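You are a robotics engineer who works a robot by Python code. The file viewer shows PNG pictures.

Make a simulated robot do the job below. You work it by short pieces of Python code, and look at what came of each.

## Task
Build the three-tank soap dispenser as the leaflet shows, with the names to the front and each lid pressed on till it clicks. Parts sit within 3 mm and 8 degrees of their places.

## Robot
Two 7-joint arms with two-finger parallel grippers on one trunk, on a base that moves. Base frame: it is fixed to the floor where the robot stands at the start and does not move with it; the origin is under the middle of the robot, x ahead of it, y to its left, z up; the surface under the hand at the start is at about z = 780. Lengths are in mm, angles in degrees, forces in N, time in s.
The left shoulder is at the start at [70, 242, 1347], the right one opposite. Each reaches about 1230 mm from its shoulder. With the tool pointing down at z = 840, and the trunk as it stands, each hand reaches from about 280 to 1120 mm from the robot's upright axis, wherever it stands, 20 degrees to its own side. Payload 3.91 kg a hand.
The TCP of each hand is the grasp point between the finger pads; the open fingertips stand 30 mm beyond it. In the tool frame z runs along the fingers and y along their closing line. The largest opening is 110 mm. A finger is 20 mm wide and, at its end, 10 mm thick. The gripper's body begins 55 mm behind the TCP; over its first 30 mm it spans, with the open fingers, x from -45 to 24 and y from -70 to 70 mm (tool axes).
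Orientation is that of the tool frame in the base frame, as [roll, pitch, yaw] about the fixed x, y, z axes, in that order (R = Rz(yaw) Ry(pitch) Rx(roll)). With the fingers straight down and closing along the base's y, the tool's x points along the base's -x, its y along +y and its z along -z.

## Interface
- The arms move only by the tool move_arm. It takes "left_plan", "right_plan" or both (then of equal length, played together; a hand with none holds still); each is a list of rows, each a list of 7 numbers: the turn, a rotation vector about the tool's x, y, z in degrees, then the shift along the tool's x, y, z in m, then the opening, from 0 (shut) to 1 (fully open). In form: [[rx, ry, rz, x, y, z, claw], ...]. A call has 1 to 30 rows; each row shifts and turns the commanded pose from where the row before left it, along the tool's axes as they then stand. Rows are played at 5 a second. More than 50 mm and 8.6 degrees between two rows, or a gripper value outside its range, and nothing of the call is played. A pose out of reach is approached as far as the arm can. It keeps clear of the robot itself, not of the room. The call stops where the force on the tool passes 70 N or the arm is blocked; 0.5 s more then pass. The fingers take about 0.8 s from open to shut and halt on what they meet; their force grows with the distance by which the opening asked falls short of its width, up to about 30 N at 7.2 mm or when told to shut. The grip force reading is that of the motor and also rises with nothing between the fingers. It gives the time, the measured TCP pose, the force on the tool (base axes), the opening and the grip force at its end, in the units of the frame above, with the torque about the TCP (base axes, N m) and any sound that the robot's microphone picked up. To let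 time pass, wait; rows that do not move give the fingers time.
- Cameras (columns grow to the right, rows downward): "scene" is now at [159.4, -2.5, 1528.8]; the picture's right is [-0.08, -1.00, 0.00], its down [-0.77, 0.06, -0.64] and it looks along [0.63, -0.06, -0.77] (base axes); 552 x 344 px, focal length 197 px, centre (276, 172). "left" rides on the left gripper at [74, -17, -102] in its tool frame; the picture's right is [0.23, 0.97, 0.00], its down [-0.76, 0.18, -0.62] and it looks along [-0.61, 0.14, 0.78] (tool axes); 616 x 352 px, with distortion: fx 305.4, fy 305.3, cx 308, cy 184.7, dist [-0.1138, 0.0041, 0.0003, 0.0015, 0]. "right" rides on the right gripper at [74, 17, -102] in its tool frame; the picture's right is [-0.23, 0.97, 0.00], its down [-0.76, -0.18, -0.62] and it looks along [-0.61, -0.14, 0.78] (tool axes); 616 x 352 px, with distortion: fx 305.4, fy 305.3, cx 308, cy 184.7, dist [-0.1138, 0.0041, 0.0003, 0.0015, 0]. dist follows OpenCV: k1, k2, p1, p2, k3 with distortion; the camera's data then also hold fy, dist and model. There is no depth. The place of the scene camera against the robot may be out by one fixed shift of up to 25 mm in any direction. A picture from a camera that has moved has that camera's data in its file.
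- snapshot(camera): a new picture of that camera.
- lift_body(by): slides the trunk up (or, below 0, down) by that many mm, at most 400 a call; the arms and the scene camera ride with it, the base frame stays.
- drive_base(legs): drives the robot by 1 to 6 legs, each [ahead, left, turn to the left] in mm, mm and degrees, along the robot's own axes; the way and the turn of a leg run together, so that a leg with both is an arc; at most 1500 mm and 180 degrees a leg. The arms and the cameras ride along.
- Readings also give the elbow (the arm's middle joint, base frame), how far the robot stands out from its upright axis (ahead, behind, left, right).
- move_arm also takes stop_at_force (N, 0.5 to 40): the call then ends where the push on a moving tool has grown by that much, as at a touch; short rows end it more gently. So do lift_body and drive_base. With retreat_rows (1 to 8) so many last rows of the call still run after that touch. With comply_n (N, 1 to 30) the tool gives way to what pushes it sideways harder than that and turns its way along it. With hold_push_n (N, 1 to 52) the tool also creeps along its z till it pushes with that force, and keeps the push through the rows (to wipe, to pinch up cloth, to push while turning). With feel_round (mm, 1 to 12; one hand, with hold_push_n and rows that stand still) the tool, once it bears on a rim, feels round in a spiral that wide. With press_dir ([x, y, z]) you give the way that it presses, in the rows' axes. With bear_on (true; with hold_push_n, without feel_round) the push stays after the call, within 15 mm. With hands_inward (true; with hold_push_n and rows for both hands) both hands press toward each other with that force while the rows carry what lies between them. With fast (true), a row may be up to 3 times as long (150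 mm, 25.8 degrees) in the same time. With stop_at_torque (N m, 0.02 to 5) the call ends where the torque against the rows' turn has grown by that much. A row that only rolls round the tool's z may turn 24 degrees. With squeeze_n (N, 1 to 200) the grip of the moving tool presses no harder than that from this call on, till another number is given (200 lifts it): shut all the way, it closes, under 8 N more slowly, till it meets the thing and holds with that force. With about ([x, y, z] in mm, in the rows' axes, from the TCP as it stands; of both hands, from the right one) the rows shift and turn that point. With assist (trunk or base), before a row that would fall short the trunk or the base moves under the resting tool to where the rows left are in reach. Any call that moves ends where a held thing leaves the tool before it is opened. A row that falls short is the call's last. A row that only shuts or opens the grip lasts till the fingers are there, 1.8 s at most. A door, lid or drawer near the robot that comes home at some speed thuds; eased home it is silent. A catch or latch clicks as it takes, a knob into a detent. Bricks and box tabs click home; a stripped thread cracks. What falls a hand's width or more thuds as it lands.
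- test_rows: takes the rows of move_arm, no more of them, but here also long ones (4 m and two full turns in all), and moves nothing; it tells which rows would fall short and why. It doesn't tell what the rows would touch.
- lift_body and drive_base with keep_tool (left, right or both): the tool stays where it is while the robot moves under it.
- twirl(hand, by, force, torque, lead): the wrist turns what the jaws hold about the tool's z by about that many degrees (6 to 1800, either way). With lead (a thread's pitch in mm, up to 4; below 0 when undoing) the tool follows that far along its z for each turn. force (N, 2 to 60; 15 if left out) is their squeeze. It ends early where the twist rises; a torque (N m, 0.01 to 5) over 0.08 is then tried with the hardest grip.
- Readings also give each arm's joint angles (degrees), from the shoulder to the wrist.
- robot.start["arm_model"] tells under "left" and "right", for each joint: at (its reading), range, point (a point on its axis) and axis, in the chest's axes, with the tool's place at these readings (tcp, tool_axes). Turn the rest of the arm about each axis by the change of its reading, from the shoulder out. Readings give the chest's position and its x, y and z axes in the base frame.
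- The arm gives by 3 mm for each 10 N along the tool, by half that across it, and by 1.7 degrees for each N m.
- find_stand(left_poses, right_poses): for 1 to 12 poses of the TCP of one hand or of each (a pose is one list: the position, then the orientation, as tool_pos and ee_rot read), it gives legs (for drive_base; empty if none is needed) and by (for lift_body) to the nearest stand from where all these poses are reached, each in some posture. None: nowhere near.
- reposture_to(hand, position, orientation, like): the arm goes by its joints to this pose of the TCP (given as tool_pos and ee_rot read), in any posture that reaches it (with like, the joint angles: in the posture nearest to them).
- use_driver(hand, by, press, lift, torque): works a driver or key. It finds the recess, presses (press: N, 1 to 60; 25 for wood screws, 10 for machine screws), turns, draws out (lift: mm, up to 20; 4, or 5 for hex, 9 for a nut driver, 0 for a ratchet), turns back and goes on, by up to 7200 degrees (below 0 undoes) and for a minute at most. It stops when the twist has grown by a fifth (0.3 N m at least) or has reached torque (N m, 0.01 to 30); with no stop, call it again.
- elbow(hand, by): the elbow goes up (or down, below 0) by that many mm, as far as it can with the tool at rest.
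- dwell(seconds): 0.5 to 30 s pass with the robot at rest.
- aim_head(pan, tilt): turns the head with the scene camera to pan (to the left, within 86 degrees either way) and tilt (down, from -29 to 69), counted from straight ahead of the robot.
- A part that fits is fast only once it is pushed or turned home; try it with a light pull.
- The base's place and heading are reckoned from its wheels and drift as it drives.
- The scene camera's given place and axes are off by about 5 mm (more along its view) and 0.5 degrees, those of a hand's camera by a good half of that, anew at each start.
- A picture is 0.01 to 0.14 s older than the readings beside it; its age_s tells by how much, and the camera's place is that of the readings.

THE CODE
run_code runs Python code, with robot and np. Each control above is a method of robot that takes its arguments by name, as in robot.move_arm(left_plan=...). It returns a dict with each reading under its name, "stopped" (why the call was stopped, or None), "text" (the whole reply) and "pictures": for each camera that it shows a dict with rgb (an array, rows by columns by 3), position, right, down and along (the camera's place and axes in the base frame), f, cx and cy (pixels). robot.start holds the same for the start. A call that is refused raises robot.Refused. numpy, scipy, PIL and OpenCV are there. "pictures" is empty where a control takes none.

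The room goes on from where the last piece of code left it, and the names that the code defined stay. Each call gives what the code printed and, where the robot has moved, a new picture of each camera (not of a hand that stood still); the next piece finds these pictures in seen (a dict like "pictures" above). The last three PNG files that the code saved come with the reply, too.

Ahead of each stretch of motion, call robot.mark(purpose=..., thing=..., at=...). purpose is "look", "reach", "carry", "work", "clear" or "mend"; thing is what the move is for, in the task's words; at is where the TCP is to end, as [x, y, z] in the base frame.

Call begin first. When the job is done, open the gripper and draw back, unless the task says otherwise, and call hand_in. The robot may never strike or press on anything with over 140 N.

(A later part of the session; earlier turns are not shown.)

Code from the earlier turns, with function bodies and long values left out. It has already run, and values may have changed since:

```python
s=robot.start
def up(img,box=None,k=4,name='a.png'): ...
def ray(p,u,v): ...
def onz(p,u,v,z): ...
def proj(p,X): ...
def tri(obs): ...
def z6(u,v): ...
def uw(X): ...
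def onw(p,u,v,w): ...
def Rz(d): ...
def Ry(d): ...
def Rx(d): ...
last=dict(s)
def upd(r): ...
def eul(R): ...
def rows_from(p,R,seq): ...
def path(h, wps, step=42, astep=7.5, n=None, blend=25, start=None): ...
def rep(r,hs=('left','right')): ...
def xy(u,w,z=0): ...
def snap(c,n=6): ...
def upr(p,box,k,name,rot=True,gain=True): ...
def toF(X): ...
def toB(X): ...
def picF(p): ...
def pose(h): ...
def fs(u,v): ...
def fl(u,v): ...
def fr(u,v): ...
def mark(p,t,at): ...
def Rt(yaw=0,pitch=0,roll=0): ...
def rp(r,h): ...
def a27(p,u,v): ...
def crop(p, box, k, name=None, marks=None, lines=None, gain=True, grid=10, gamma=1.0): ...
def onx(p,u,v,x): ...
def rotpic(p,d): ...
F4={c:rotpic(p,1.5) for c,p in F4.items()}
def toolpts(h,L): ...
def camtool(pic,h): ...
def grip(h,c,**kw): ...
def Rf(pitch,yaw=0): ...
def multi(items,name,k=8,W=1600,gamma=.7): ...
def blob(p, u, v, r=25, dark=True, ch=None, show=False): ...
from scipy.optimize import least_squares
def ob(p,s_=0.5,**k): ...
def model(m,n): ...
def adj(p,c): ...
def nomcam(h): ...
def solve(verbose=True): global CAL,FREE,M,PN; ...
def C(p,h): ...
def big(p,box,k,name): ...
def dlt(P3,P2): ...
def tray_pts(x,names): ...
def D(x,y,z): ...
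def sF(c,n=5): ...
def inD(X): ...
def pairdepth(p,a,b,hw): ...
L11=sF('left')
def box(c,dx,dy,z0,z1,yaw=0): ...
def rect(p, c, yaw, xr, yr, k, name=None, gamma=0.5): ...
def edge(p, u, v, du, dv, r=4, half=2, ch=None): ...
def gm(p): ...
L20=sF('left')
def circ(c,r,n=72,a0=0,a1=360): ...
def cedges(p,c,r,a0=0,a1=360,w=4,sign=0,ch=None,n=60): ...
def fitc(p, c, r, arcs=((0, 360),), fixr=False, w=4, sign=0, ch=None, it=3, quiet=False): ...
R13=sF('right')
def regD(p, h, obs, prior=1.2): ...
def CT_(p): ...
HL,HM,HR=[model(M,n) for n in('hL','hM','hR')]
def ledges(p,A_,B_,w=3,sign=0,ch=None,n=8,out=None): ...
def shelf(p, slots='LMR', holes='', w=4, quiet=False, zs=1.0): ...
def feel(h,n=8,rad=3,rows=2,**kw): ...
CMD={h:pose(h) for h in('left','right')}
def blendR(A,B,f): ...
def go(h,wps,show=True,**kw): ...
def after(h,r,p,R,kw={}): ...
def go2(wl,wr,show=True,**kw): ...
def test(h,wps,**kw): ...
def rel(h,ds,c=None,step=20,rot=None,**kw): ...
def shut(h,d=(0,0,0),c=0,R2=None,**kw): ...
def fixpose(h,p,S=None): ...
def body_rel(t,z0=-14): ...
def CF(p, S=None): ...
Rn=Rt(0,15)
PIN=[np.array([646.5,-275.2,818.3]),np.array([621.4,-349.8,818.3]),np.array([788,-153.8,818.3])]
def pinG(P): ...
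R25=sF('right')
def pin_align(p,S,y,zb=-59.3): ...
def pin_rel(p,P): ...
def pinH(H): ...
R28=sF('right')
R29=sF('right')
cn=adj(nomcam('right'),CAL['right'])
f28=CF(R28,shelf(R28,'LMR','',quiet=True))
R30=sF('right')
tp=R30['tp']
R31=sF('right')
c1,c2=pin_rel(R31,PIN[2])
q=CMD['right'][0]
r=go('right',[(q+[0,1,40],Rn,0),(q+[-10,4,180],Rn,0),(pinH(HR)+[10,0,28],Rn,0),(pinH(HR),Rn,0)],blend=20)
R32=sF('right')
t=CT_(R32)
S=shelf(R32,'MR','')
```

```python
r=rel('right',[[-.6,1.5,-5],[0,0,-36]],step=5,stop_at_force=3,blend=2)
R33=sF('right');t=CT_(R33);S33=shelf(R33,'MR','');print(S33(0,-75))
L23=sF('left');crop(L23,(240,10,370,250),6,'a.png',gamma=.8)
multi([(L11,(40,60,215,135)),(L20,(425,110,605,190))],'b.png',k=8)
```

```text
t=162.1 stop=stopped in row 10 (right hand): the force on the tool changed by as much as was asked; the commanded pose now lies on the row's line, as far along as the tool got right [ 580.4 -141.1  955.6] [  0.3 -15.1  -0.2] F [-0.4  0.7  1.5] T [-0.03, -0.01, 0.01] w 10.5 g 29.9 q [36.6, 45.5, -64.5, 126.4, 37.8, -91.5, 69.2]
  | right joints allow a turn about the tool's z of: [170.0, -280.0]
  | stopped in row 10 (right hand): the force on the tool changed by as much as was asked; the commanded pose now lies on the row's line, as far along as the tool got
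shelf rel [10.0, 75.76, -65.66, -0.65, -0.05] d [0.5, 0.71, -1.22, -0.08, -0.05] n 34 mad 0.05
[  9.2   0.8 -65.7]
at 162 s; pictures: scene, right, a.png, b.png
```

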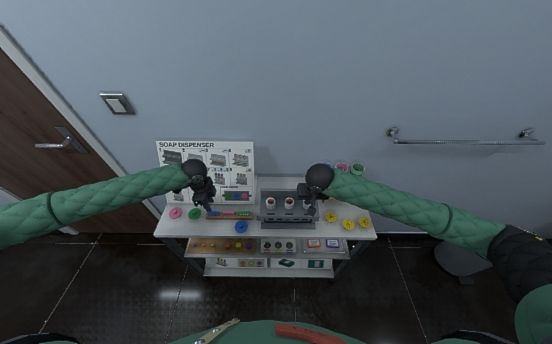

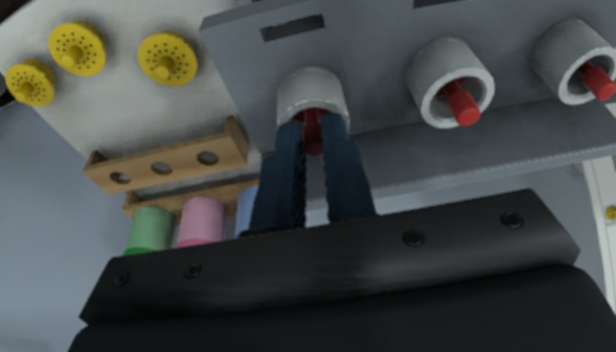

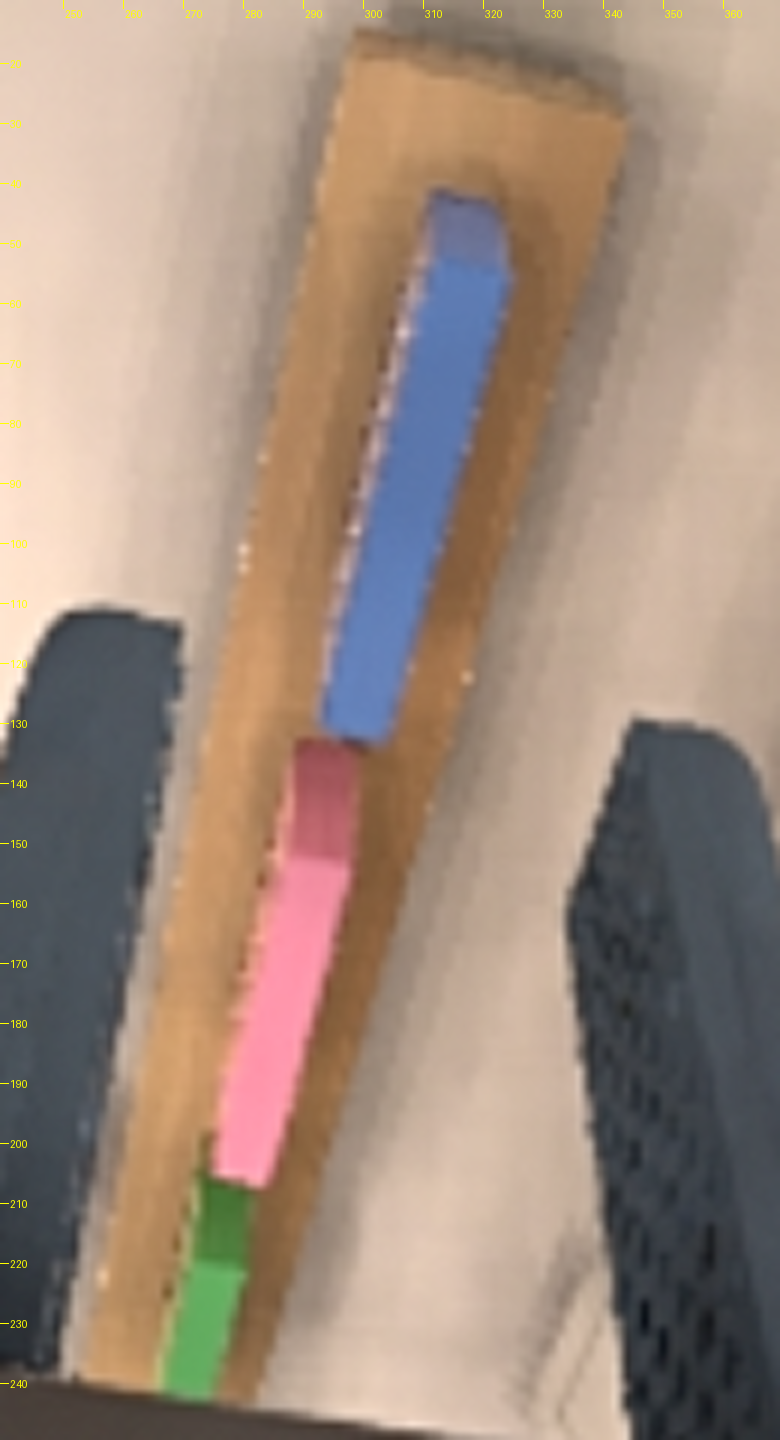

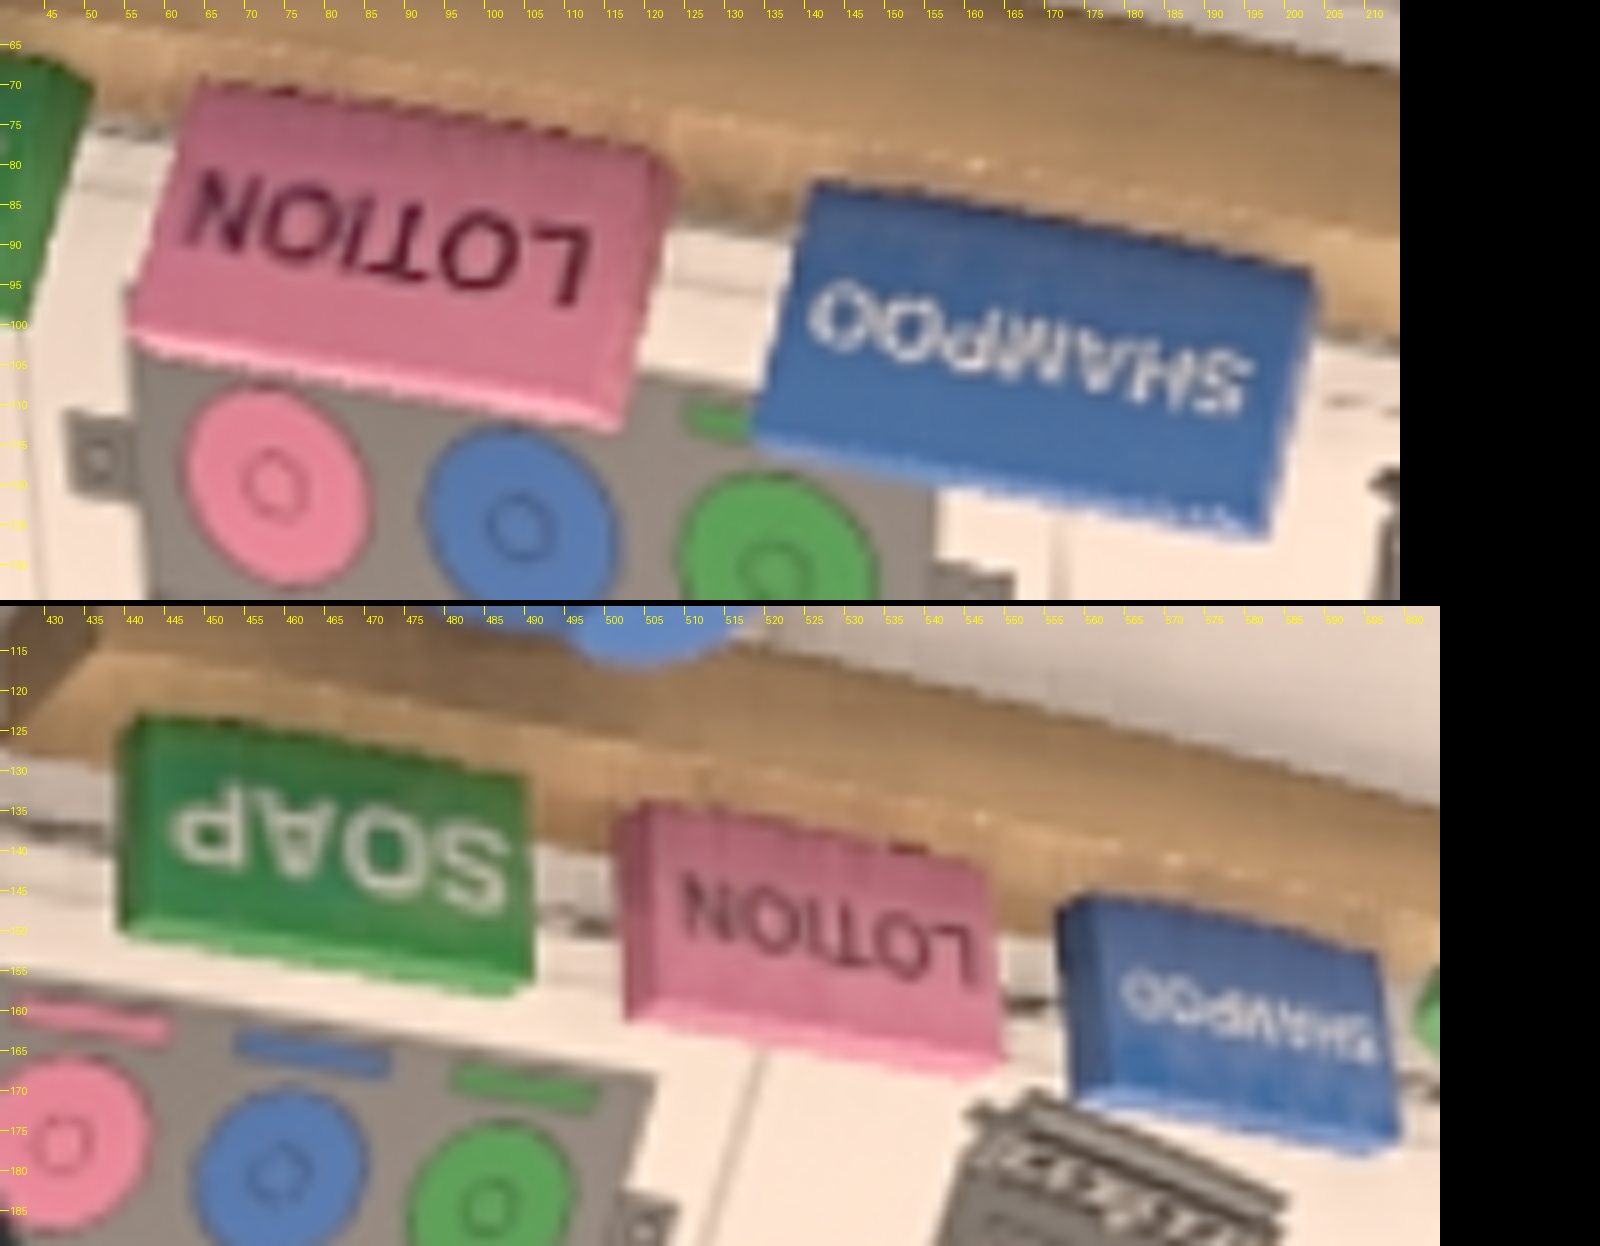

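```python
l23=CF(L23);l11=adj(L11,CAL['left']+PN['L11']);l20=CF(L20)
print(tri([(l23,325,54.5),(l11,197.8,127)]),tri([(l23,293,132),(l11,133,114)]),tri([(l23,298.5,153),(l11,117,113.7)]),tri([(l23,274.5,206),(l11,55,100.5),(l20,502.3,161.3)]))
for uv in[(311.5,52),(325,54.5),(293,132),(304,134),(288,151.5),(298.5,153),(274.5,206),(283.5,207.5),(270.5,219.5),(280.3,221)]: print(onz(l23,*uv,827.3))
print('bottom',onx(l11,140.8,82,595),onx(l11,203,93,595),'top',onx(l11,133,114,595))
```

```text
(array([602.7, 293.9, 823.8]), [1.7, 1.7]) (array([595. , 241.7, 824.4]), [0.8, 0.8]) (array([601.7, 225.9, 824.7]), [1.3, 1.3]) (array([595.2, 172.3, 824.5]), [1.9, 0.2, 2.0])
[594.9 296.1 827.3]
[602.5 296.5 827.3]
[594.9 244.2 827.3]
[602.2 244.3 827.3]
[594.6 228.7 827.3]
[601.8 229.1 827.3]
[593.6 176.9 827.3]
[600.8 176.9 827.3]
[592.8 161.3 827.3]
[600.8 161.4 827.3]
bottom [595.  240.7 797.5] [595.  292.3 797.3] top [595.  240.9 824.7]
at 162 s; pictures: none, as the robot has not moved
```

```python
mark('clear','valve pin',HR+[-8,0,100])
fixpose('right',R33,S33);fixpose('left',L23)
shut('right',c=.24)
Rl=Rt(-90.6);PL=dict(SHAMPOO=np.array([598.8,267.6,839]),LOTION=np.array([598,199.3,839]),SOAP=np.array([597.3,131,839]))
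mark('reach','name plate SHAMPOO',PL['SHAMPOO'])
q=CMD['right'][0];Rk=Rt(0,12)
wr=[(q+[0,0,35],Rn,.3),([650,-300,1000],Rk,.5),([765,-405,985],Rk,.61)]
wl=[(PL['SHAMPOO']+[0,0,30],Rl,.2),(PL['SHAMPOO'],Rl,.2)]
r=go2(wl,wr,blend=15)
L24=sF('left');R34=sF('right');t=CT_(L24)
crop(t,(240,40,380,240),6,'a.png',gamma=.8,lines=box([0,0],3.8,26,-41.5,-14,-.6));crop(R34,(200,0,520,220),4,'b.png',gamma=.8)
```

```text
t=162.6 stop=None right [ 579.4 -140.1  956.3] [  0.2 -15.   -0.2] F [ 0.6 -0.3 -0.5] T [-0.04, 0.02, -0.02] w 26.6 g 0.0 q [36.5, 45.4, -64.5, 126.5, 37.7, -91.6, 69.3]
  | right joints allow a turn about the tool's z of: [170.0, -280.0]
t=166.4 stop=None left [597.5 265.2 838.2] [ -0.1   0.  -90.5] F [ 0.5 -0.   0.9] T [0.05, -0.02, -0.04] w 21.8 g 0.0 q [40.7, 53.3, -73.8, 111.2, 54.3, -77.6, -33.1]
  | left joints allow a turn about the tool's z of: [150.0, -270.0]
  | right joints allow a turn about the tool's z of: [200.0, -210.0]
t=166.4 stop=None right [ 763.1 -404.5  986.5] [  0.3 -12.1   0.1] F [0.4 0.7 0.8] T [-0.01, 0.02, 0.0] w 67.6 g 0.1 q [42.4, 58.2, -54.2, 103.0, 58.6, -78.6, 38.5]
  | left joints allow a turn about the tool's z of: [150.0, -270.0]
  | right joints allow a turn about the tool's z of: [200.0, -210.0]
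at 166 s; pictures: scene, right, left, a.png, b.png
```

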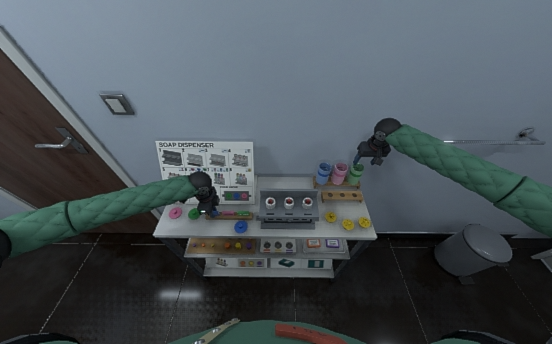

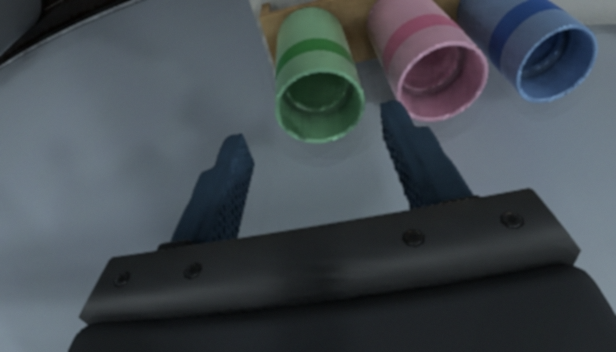

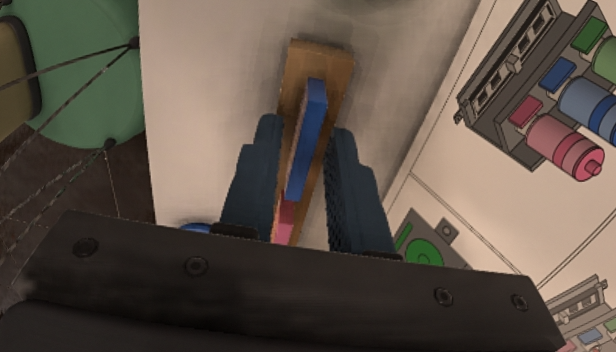

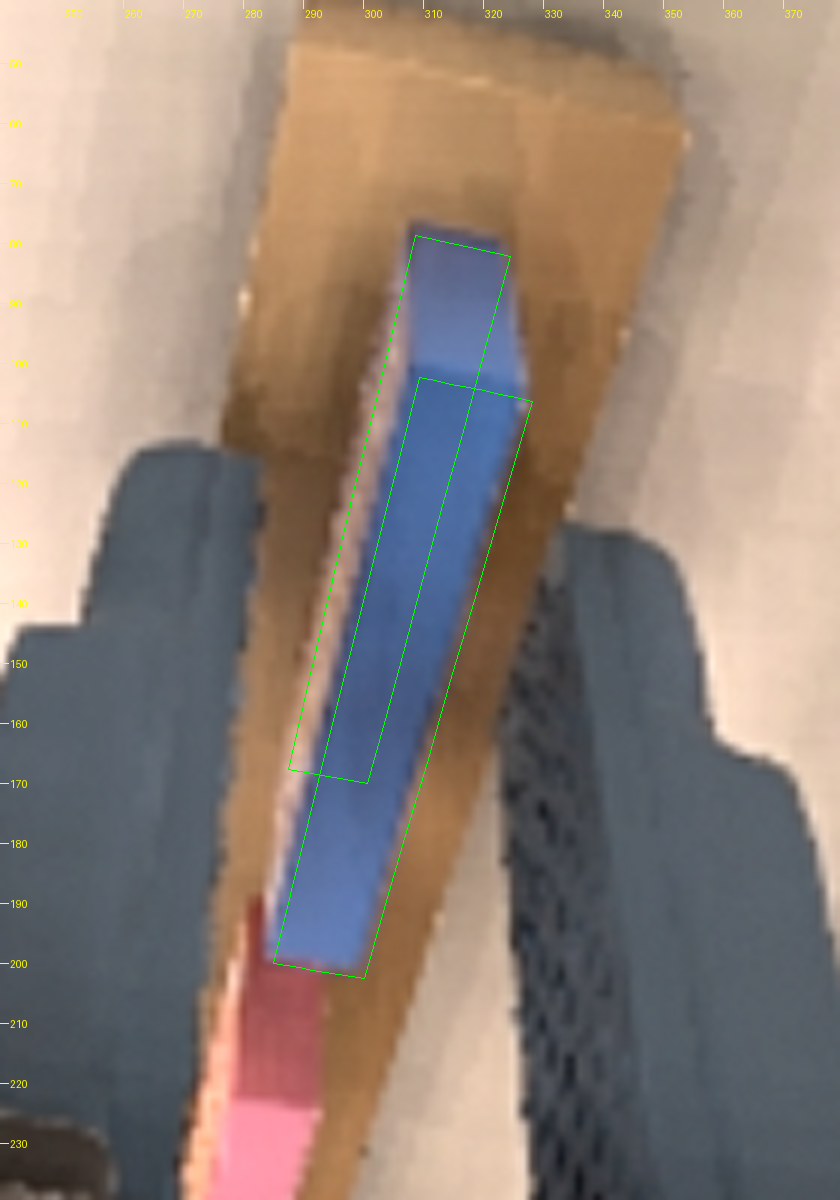

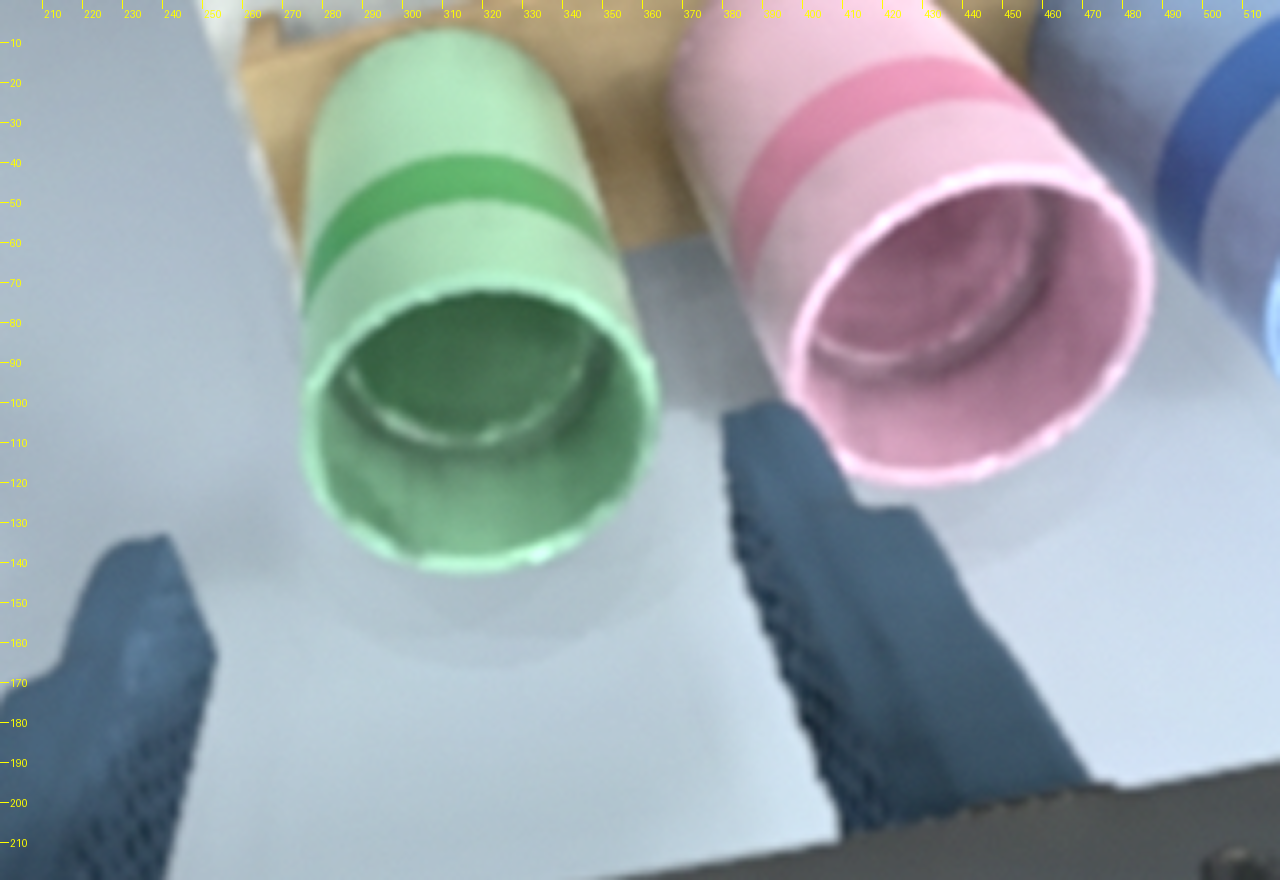

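```python
s0=F4['scene']
known=[(HL,fs(786,451)),(HM,fs(893,452)),(HR,fs(1003,452)),(PIN[2],fs(980,298)),(PIN[1],fs(1260,468)),(np.array([562,271,783]),fs(437,563)),(np.array([664.5,88,782]),fs(691,442)),(np.array([695,-332,844.4]),fs(1222,370))]
so=least_squares(lambda x:np.r_[np.concatenate([proj(adj(s0,x),X)[0]-o[1:] for X,o in known]),x[:3]/30,x[3:]/1],np.zeros(6));SCAL=so.x;print(so.x,so.fun)
sc2=adj(sF('scene'),SCAL);scR=adj(picF(seen['scene']),SCAL)
crop(sc2,(345,105,470,180),10,'a.png',gamma=.8)
sfirst=adj(picF(s['pictures']['scene']),SCAL)
print(onx(sfirst,1063/3,448/3,843),onx(sfirst,1003/3,460/3,785))
print('mount',onx(adj(s0,SCAL),393,133,843))
print(toF(last['right_elbow']))
```

```text
[12.4 13.  -1.3 -0.2  0.5  0.1] [-0.  -0.   0.1 -0.  -0.3  0.1  0.3  0.  -0.1 -0.  -0.  -0.3  0.1  0.5
  0.2 -0.2  0.4  0.4 -0.  -0.2  0.5  0.1]
[ 843.  -539.9 1085.2] [ 785.  -516.3 1073.8]
mount [ 843.  -523.8 1069.5]
[ 299.3 -681.6 1206.7]
at 166 s; pictures: a.png
```

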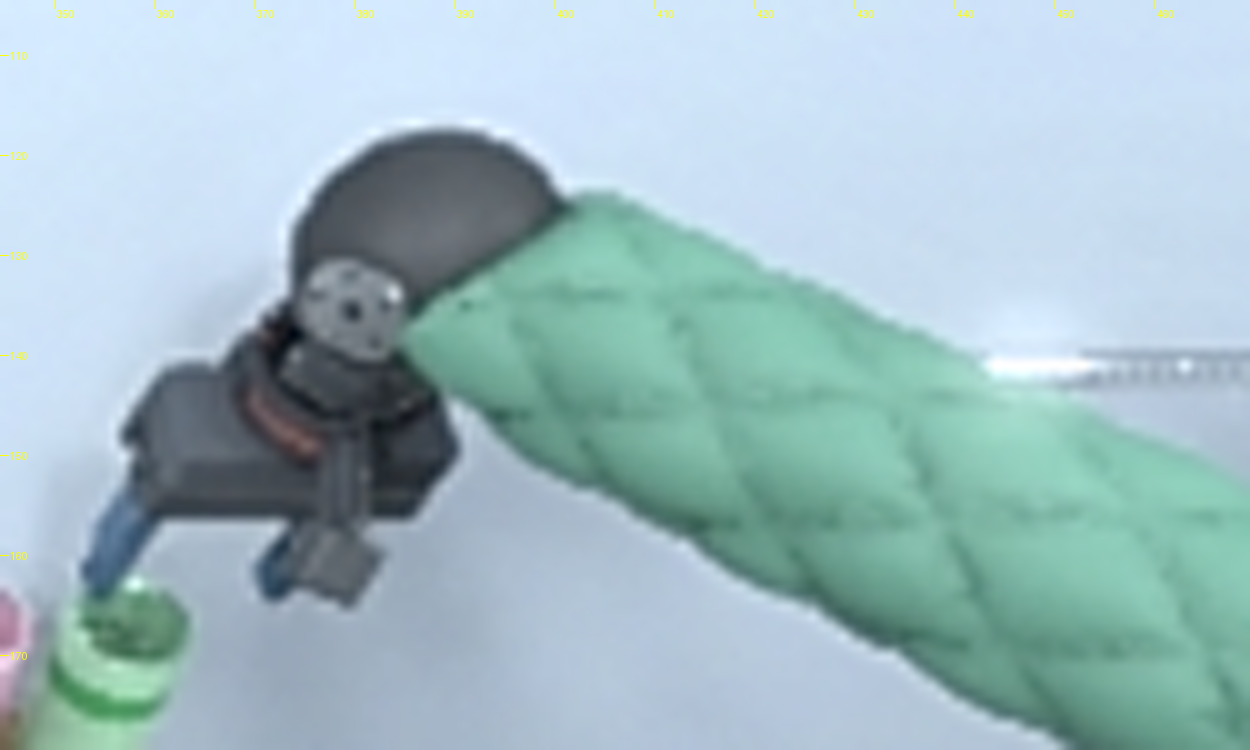

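```python
shut('left',[-.5,0,0])
def slotF(k): return model(M,'s'+k+'_c')
mark('carry','name plate SHAMPOO',slotF('M')+[0,0,42])
q=CMD['left'][0]
r=go('left',[(q+[0,0,45],Rl,0),([552,130,975],Rl,0),(slotF('M')+[0,25,78],Rl,0),(slotF('M')+[0,0,70],Rl,0)],blend=18)
L25=sF('left');t=CT_(L25);S=shelf(L25,'R','');print(S(M['sx'],0))
def slotbox(S,y): return [[S(M['sx']+a*M['sw'],y+b*M['sl']) for a,b in[(-1,-1),(-1,1),(1,1),(1,-1),(-1,-1)]]]
crop(t,(240,10,400,240),6,'a.png',gamma=.8,lines=box([0,.8],3.8,26,-41.5,-14,-.6)+slotbox(S,0)+slotbox(S,-75))
```

```text
t=167.1 stop=None left [597.6 265.7 838.7] [ -0.2   0.  -90.5] F [ 0.3 -0.9 -1.3] T [-0.0, -0.03, 0.02] w 6.8 g 30.1 q [40.7, 53.4, -73.8, 111.4, 54.3, -77.7, -33.0]
  | left joints allow a turn about the tool's z of: [150.0, -270.0]
t=169.9 stop=None left [547.8 -66.6 962.1] [  0.2   0.2 -90.9] F [ 0.1 -0.1 -0.5] T [0.03, -0.01, 0.0] w 6.8 g 30.5 q [48.2, 23.2, -76.8, 115.6, 52.5, -100.8, -7.0]
  | left joints allow a turn about the tool's z of: [180.0, -190.0]
shelf rel [42.75, 75.87, -70.97, -0.5, 0.3] d [0.67, 75.38, -0.03, 0.06, 0.3] n 14 mad 0.15
[  1.7  76.2 -71. ]
at 170 s; pictures: scene, left, a.png
```

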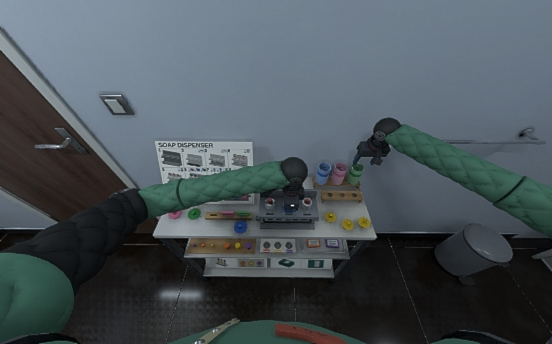

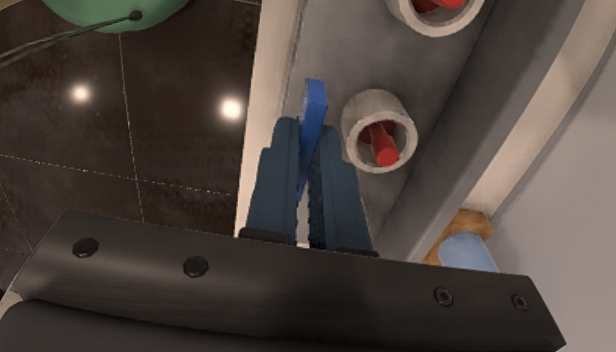

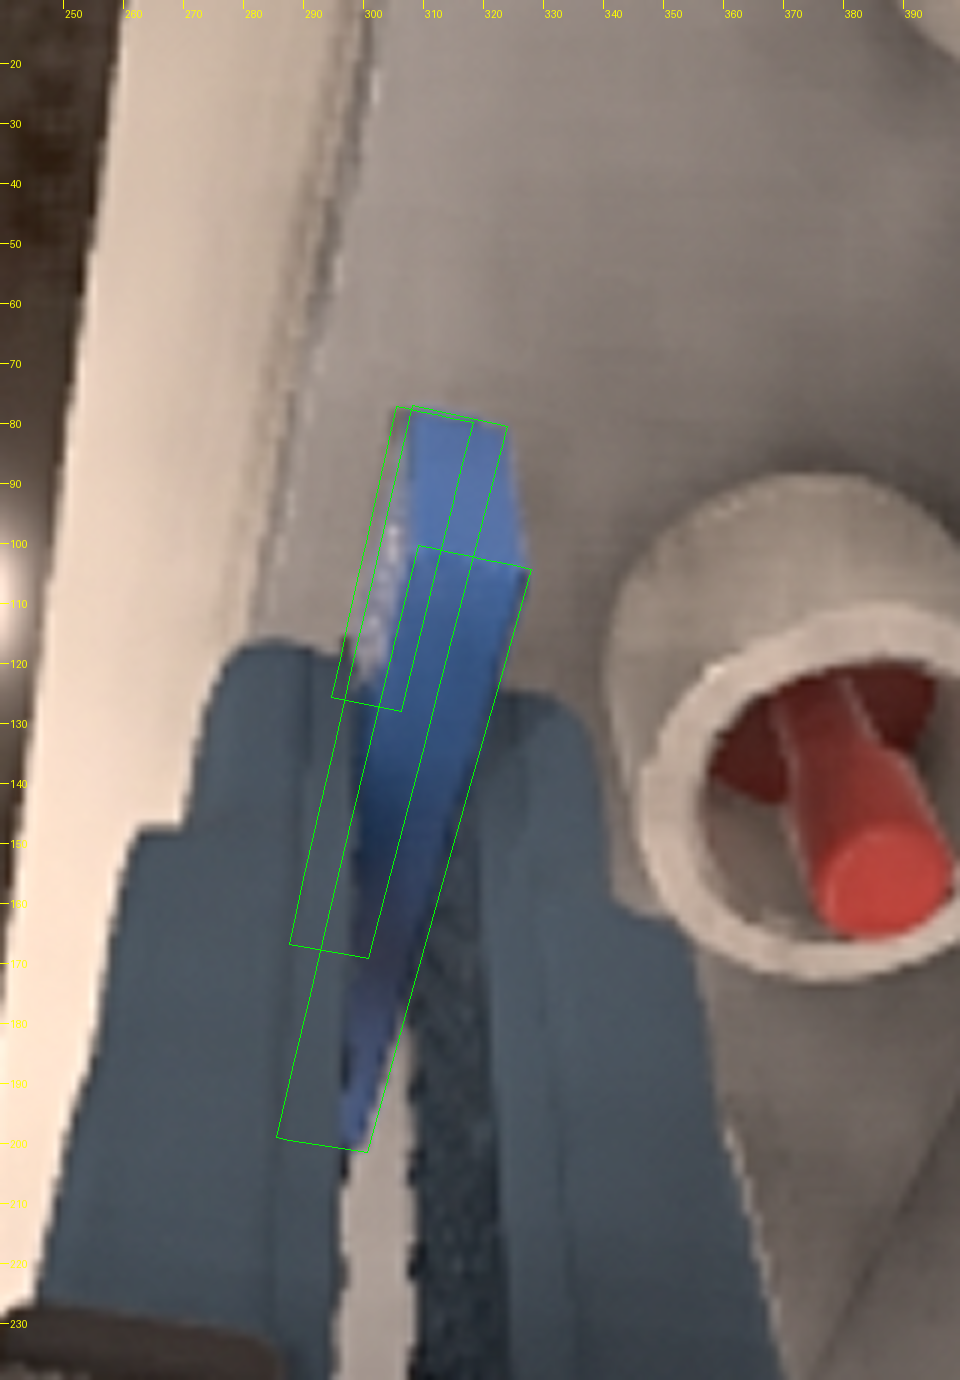

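```python
def S0(p):
    e=(p['tp']+p['position']-p['tR']@nomcam(p['h'])['position'])/2;x=np.array([M['x0'],M['y0'],M['z0']])-e
    return lambda dx,dy,dz=0:x+Rz(-.57)@[dx,dy,dz]
def plate_align(p,y,zt=-14):
    t=CT_(p);S=S0(p);print('kin slot',S(M['sx'],y),'kin body',S(0,y))
    for dz in(-1,1):
        b,rr=fitc(t,S(0,y,30+dz),19.1,arcs=((-170,40),),sign=-1,w=5)
    b2,rr=fitc(t,S(0,y,0),19.1,arcs=((50,170),),sign=-1,w=5,fixr=True)
    E=ledges(t,S(M['fx'],y+65),S(M['fx'],y+5),w=5,sign=-1,n=16,out=np.array([-1.,0,0]))
    X=np.array([onz(t,*q,S(0,0)[2]) for q in E]);print('edge x',np.round(X[:,0],1).tolist(),np.round(X[[0,-1],1]))
    return t,S
t,S=plate_align(L25,0)
print([onz(t,*uv,z) for uv,z in[((307.5,76.5),-41.5),((323,79.7),-41.5),((307.5,100.5),-14),((327,104),-14),((299.3,201),-14)]])
crop(t,(270,0,430,185),7,'a.png',gamma=1,lines=[circ(S(0,0,30),19.1),circ(S(0,0,0),19.1),[S(M['fx'],70),S(M['fx'],0)]])
```

```text
kin slot [  0.8   0.4 -70.4] kin body [ 41.8   0.  -70.4]
circle [42.49, -0.13, -41.39] r 19.08 n 35 mad 0.11
circle [41.67, 0.91, -39.39] r 18.81 n 35 mad 0.1
circle [42.1, 0.48, -70.39] r 19.1 n 20 mad 0.09
edge x [-10.0, -11.4, -10.7, -10.7, -10.0, -11.4, -10.7, -10.2, -10.5, -11.1, -11.4, -11.3, -10.9] [54.  6.]
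[array([ -3.9,  27.1, -41.5]), array([  3.5,  27.1, -41.5]), array([ -4.2,  26.7, -14. ]), array([  3.6,  26.8, -14. ]), array([  2.8, -25. , -14. ])]
at 170 s; pictures: a.png
```

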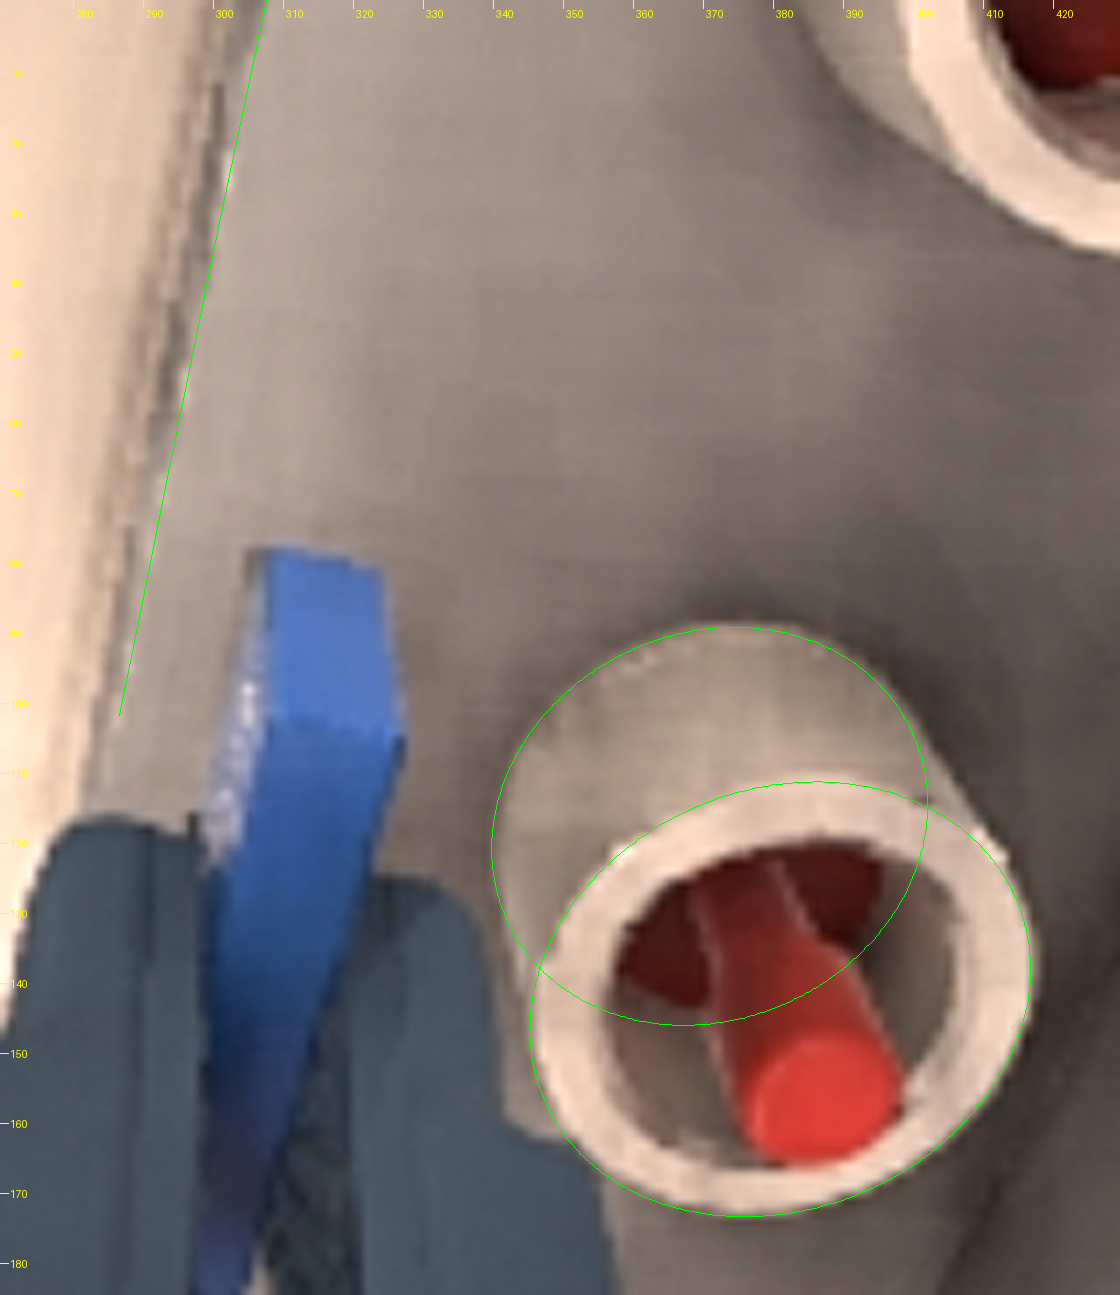

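```python
r=rel('left',[[.8,-.2,-6],[0,0,-26]],step=5,stop_at_force=5,blend=2)
L26=sF('left');t,S=plate_align(L26,0)
crop(t,(270,0,450,230),5,'a.png',gamma=1,lines=[circ(S(0,0,30),19.1),circ(S(0,0,0),19.1),[S(M['fx'],70),S(M['fx'],0)]])
```

```text
t=172.2 stop=stopped in row 9 (left hand): the force on the tool changed by as much as was asked; the commanded pose now lies on the row's line, as far along as the tool got left [547.7 -65.8 932.8] [  0.1   0.1 -90.9] F [-0.3 -0.2  1.6] T [-0.05, -0.01, -0.02] w 6.8 g 29.8 q [46.9, 23.3, -77.9, 113.7, 50.6, -98.5, -8.2]
  | left joints allow a turn about the tool's z of: [180.0, -200.0]
  | stopped in row 9 (left hand): the force on the tool changed by as much as was asked; the commanded pose now lies on the row's line, as far along as the tool got
kin slot [  0.2  -0.2 -41.7] kin body [ 41.2  -0.6 -41.7]
circle [42.2, -0.89, -12.69] r 19.23 n 28 mad 0.1
circle [41.17, 0.43, -10.69] r 18.89 n 28 mad 0.1
circle [41.6, 0.0, -41.69] r 19.1 n 20 mad 0.09
edge x [-11.1, -10.9, -12.0, -11.3, -11.1, -11.0, -11.1, -11.3, -12.4, -12.3, -11.8, -12.0, -12.0] [57.  9.]
at 172 s; pictures: scene, left, a.png
```

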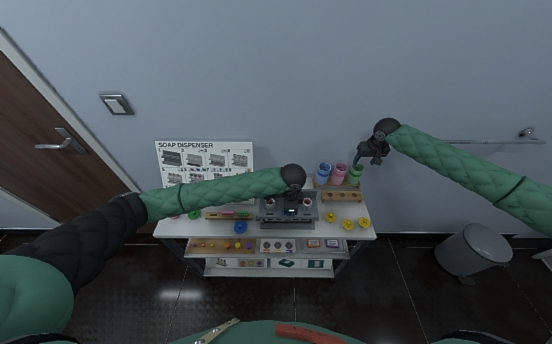

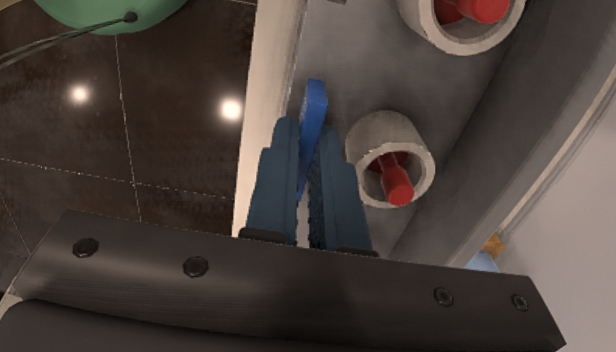

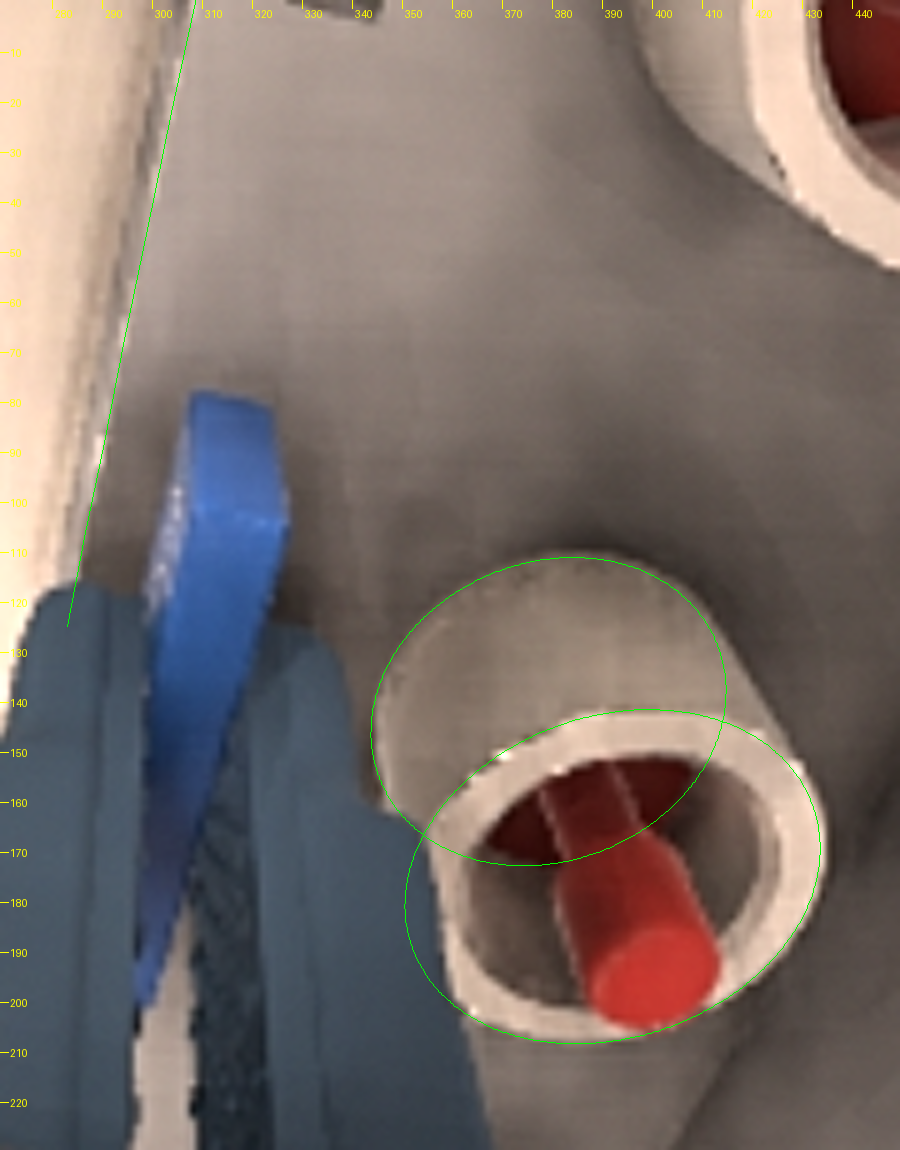

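```python
mark('clear','name plate SHAMPOO',slotF('M')+[0,0,80])
fixpose('left',L26)
shut('left',c=.14)
mark('reach','name plate LOTION',PL['LOTION'])
q=CMD['left'][0]
r=go('left',[(q+[0,0,38],Rl,.14),([555,100,970],Rl,.2),(PL['LOTION']+[0,0,55],Rl,.2),(PL['LOTION'],Rl,.2)],blend=15)
L27=sF('left');t=CT_(L27)
crop(t,(260,60,350,220),7,'a.png',gamma=.8,lines=box([0,0],3.8,26,-41.5,-14,-.6))
```

```text
t=173.0 stop=None left [547.7 -65.7 932.8] [  0.1   0.2 -90.9] F [ 0.7 -0.2  0. ] T [0.01, -0.0, 0.01] w 15.6 g 0.0 q [46.9, 23.4, -77.9, 113.7, 50.6, -98.5, -8.2]
  | left joints allow a turn about the tool's z of: [180.0, -200.0]
t=175.8 stop=None left [599.  199.7 839. ] [  0.1   0.1 -90.6] F [0.6 0.1 0. ] T [-0.02, 0.01, 0.0] w 22.0 g 0.1 q [41.2, 47.4, -74.7, 111.2, 51.7, -81.1, -28.5]
  | left joints allow a turn about the tool's z of: [150.0, -260.0]
at 176 s; pictures: scene, left, a.png
```

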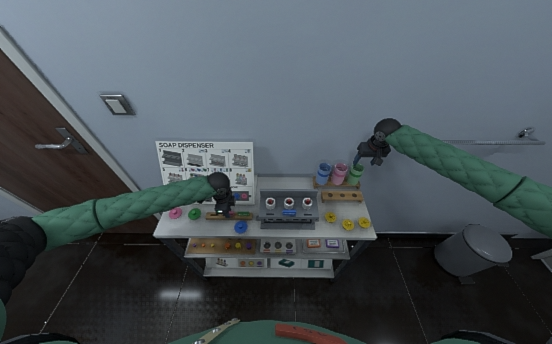

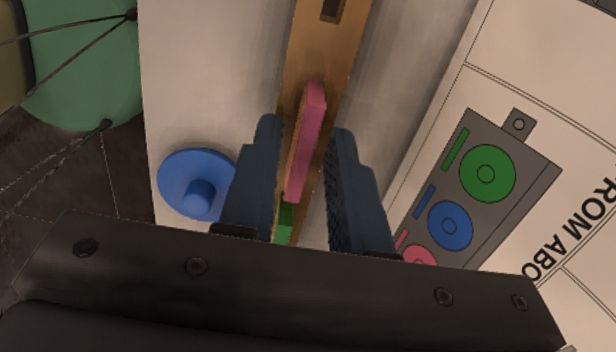

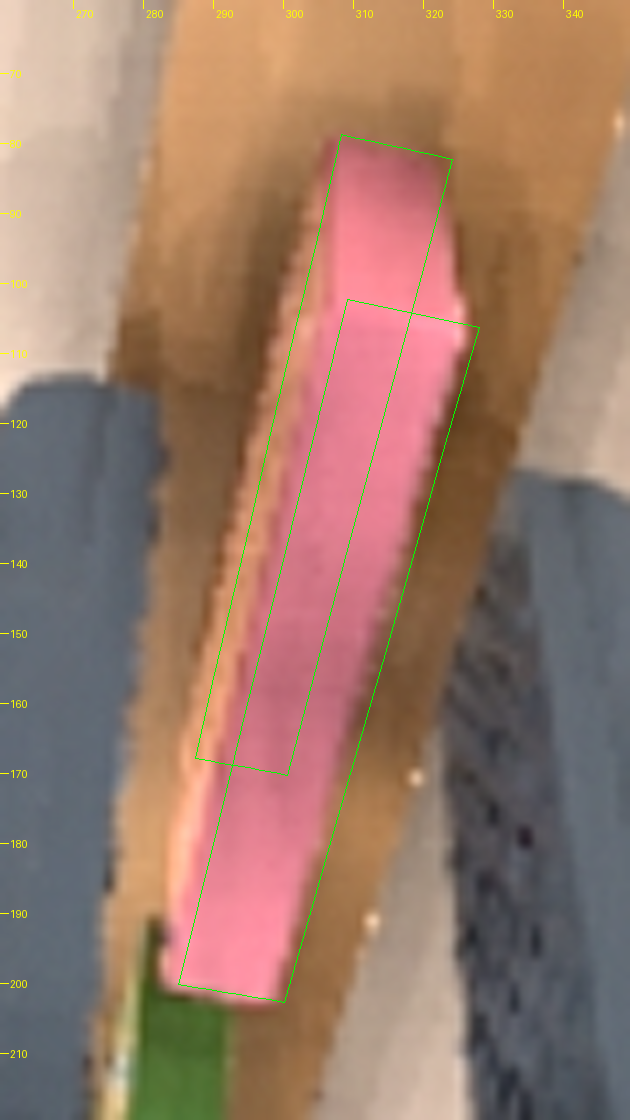

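```python
shut('left',[-.6,0,0])
mark('carry','name plate LOTION',slotF('R')+[0,0,42])
q=CMD['left'][0]
r=go('left',[(q+[0,0,45],Rl,0),([552,110,995],Rl,0),(slotF('R')+[0,0,104],Rl,0),(slotF('R')+[0,0,70],Rl,0)],blend=16)
L28=sF('left');t,S=plate_align(L28,-75)
crop(t,(270,0,430,215),6,'a.png',gamma=1,lines=[circ(S(0,-75,30),19.1),circ(S(0,-75,0),19.1),[S(M['fx'],0),S(M['fx'],-75)]]+slotbox(S,-75))
```

```text
t=176.9 stop=None left [599.  199.8 839.2] [  0.1   0.1 -90.6] F [ 0.3 -1.6 -0.9] T [0.02, -0.01, 0.02] w 6.9 g 29.6 q [41.2, 47.4, -74.7, 111.2, 51.7, -81.1, -28.5]
  | left joints allow a turn about the tool's z of: [150.0, -260.0]
t=180.2 stop=None left [ 548.8 -142.5  962.1] [  0.   -0.1 -90.7] F [ 0.6  0.9 -0.1] T [0.01, 0.01, 0.02] w 6.9 g 29.9 q [52.1, 15.7, -81.0, 110.0, 54.2, -99.1, -2.7]
  | left joints allow a turn about the tool's z of: [180.0, -190.0]
kin slot [ -0.6   0.7 -71. ] kin body [ 40.5   0.3 -71. ]
circle [41.36, 0.97, -42.0] r 19.16 n 35 mad 0.1
circle [40.55, 1.99, -40.0] r 18.88 n 35 mad 0.1
circle [41.2, 1.37, -71.0] r 19.1 n 19 mad 0.13
edge x [-12.0, -12.0, -12.0, -12.0, -12.1, -12.0, -12.2, -12.0, -12.5, -12.0, -11.4, -11.3] [50.  6.]
at 180 s; pictures: scene, left, a.png
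```

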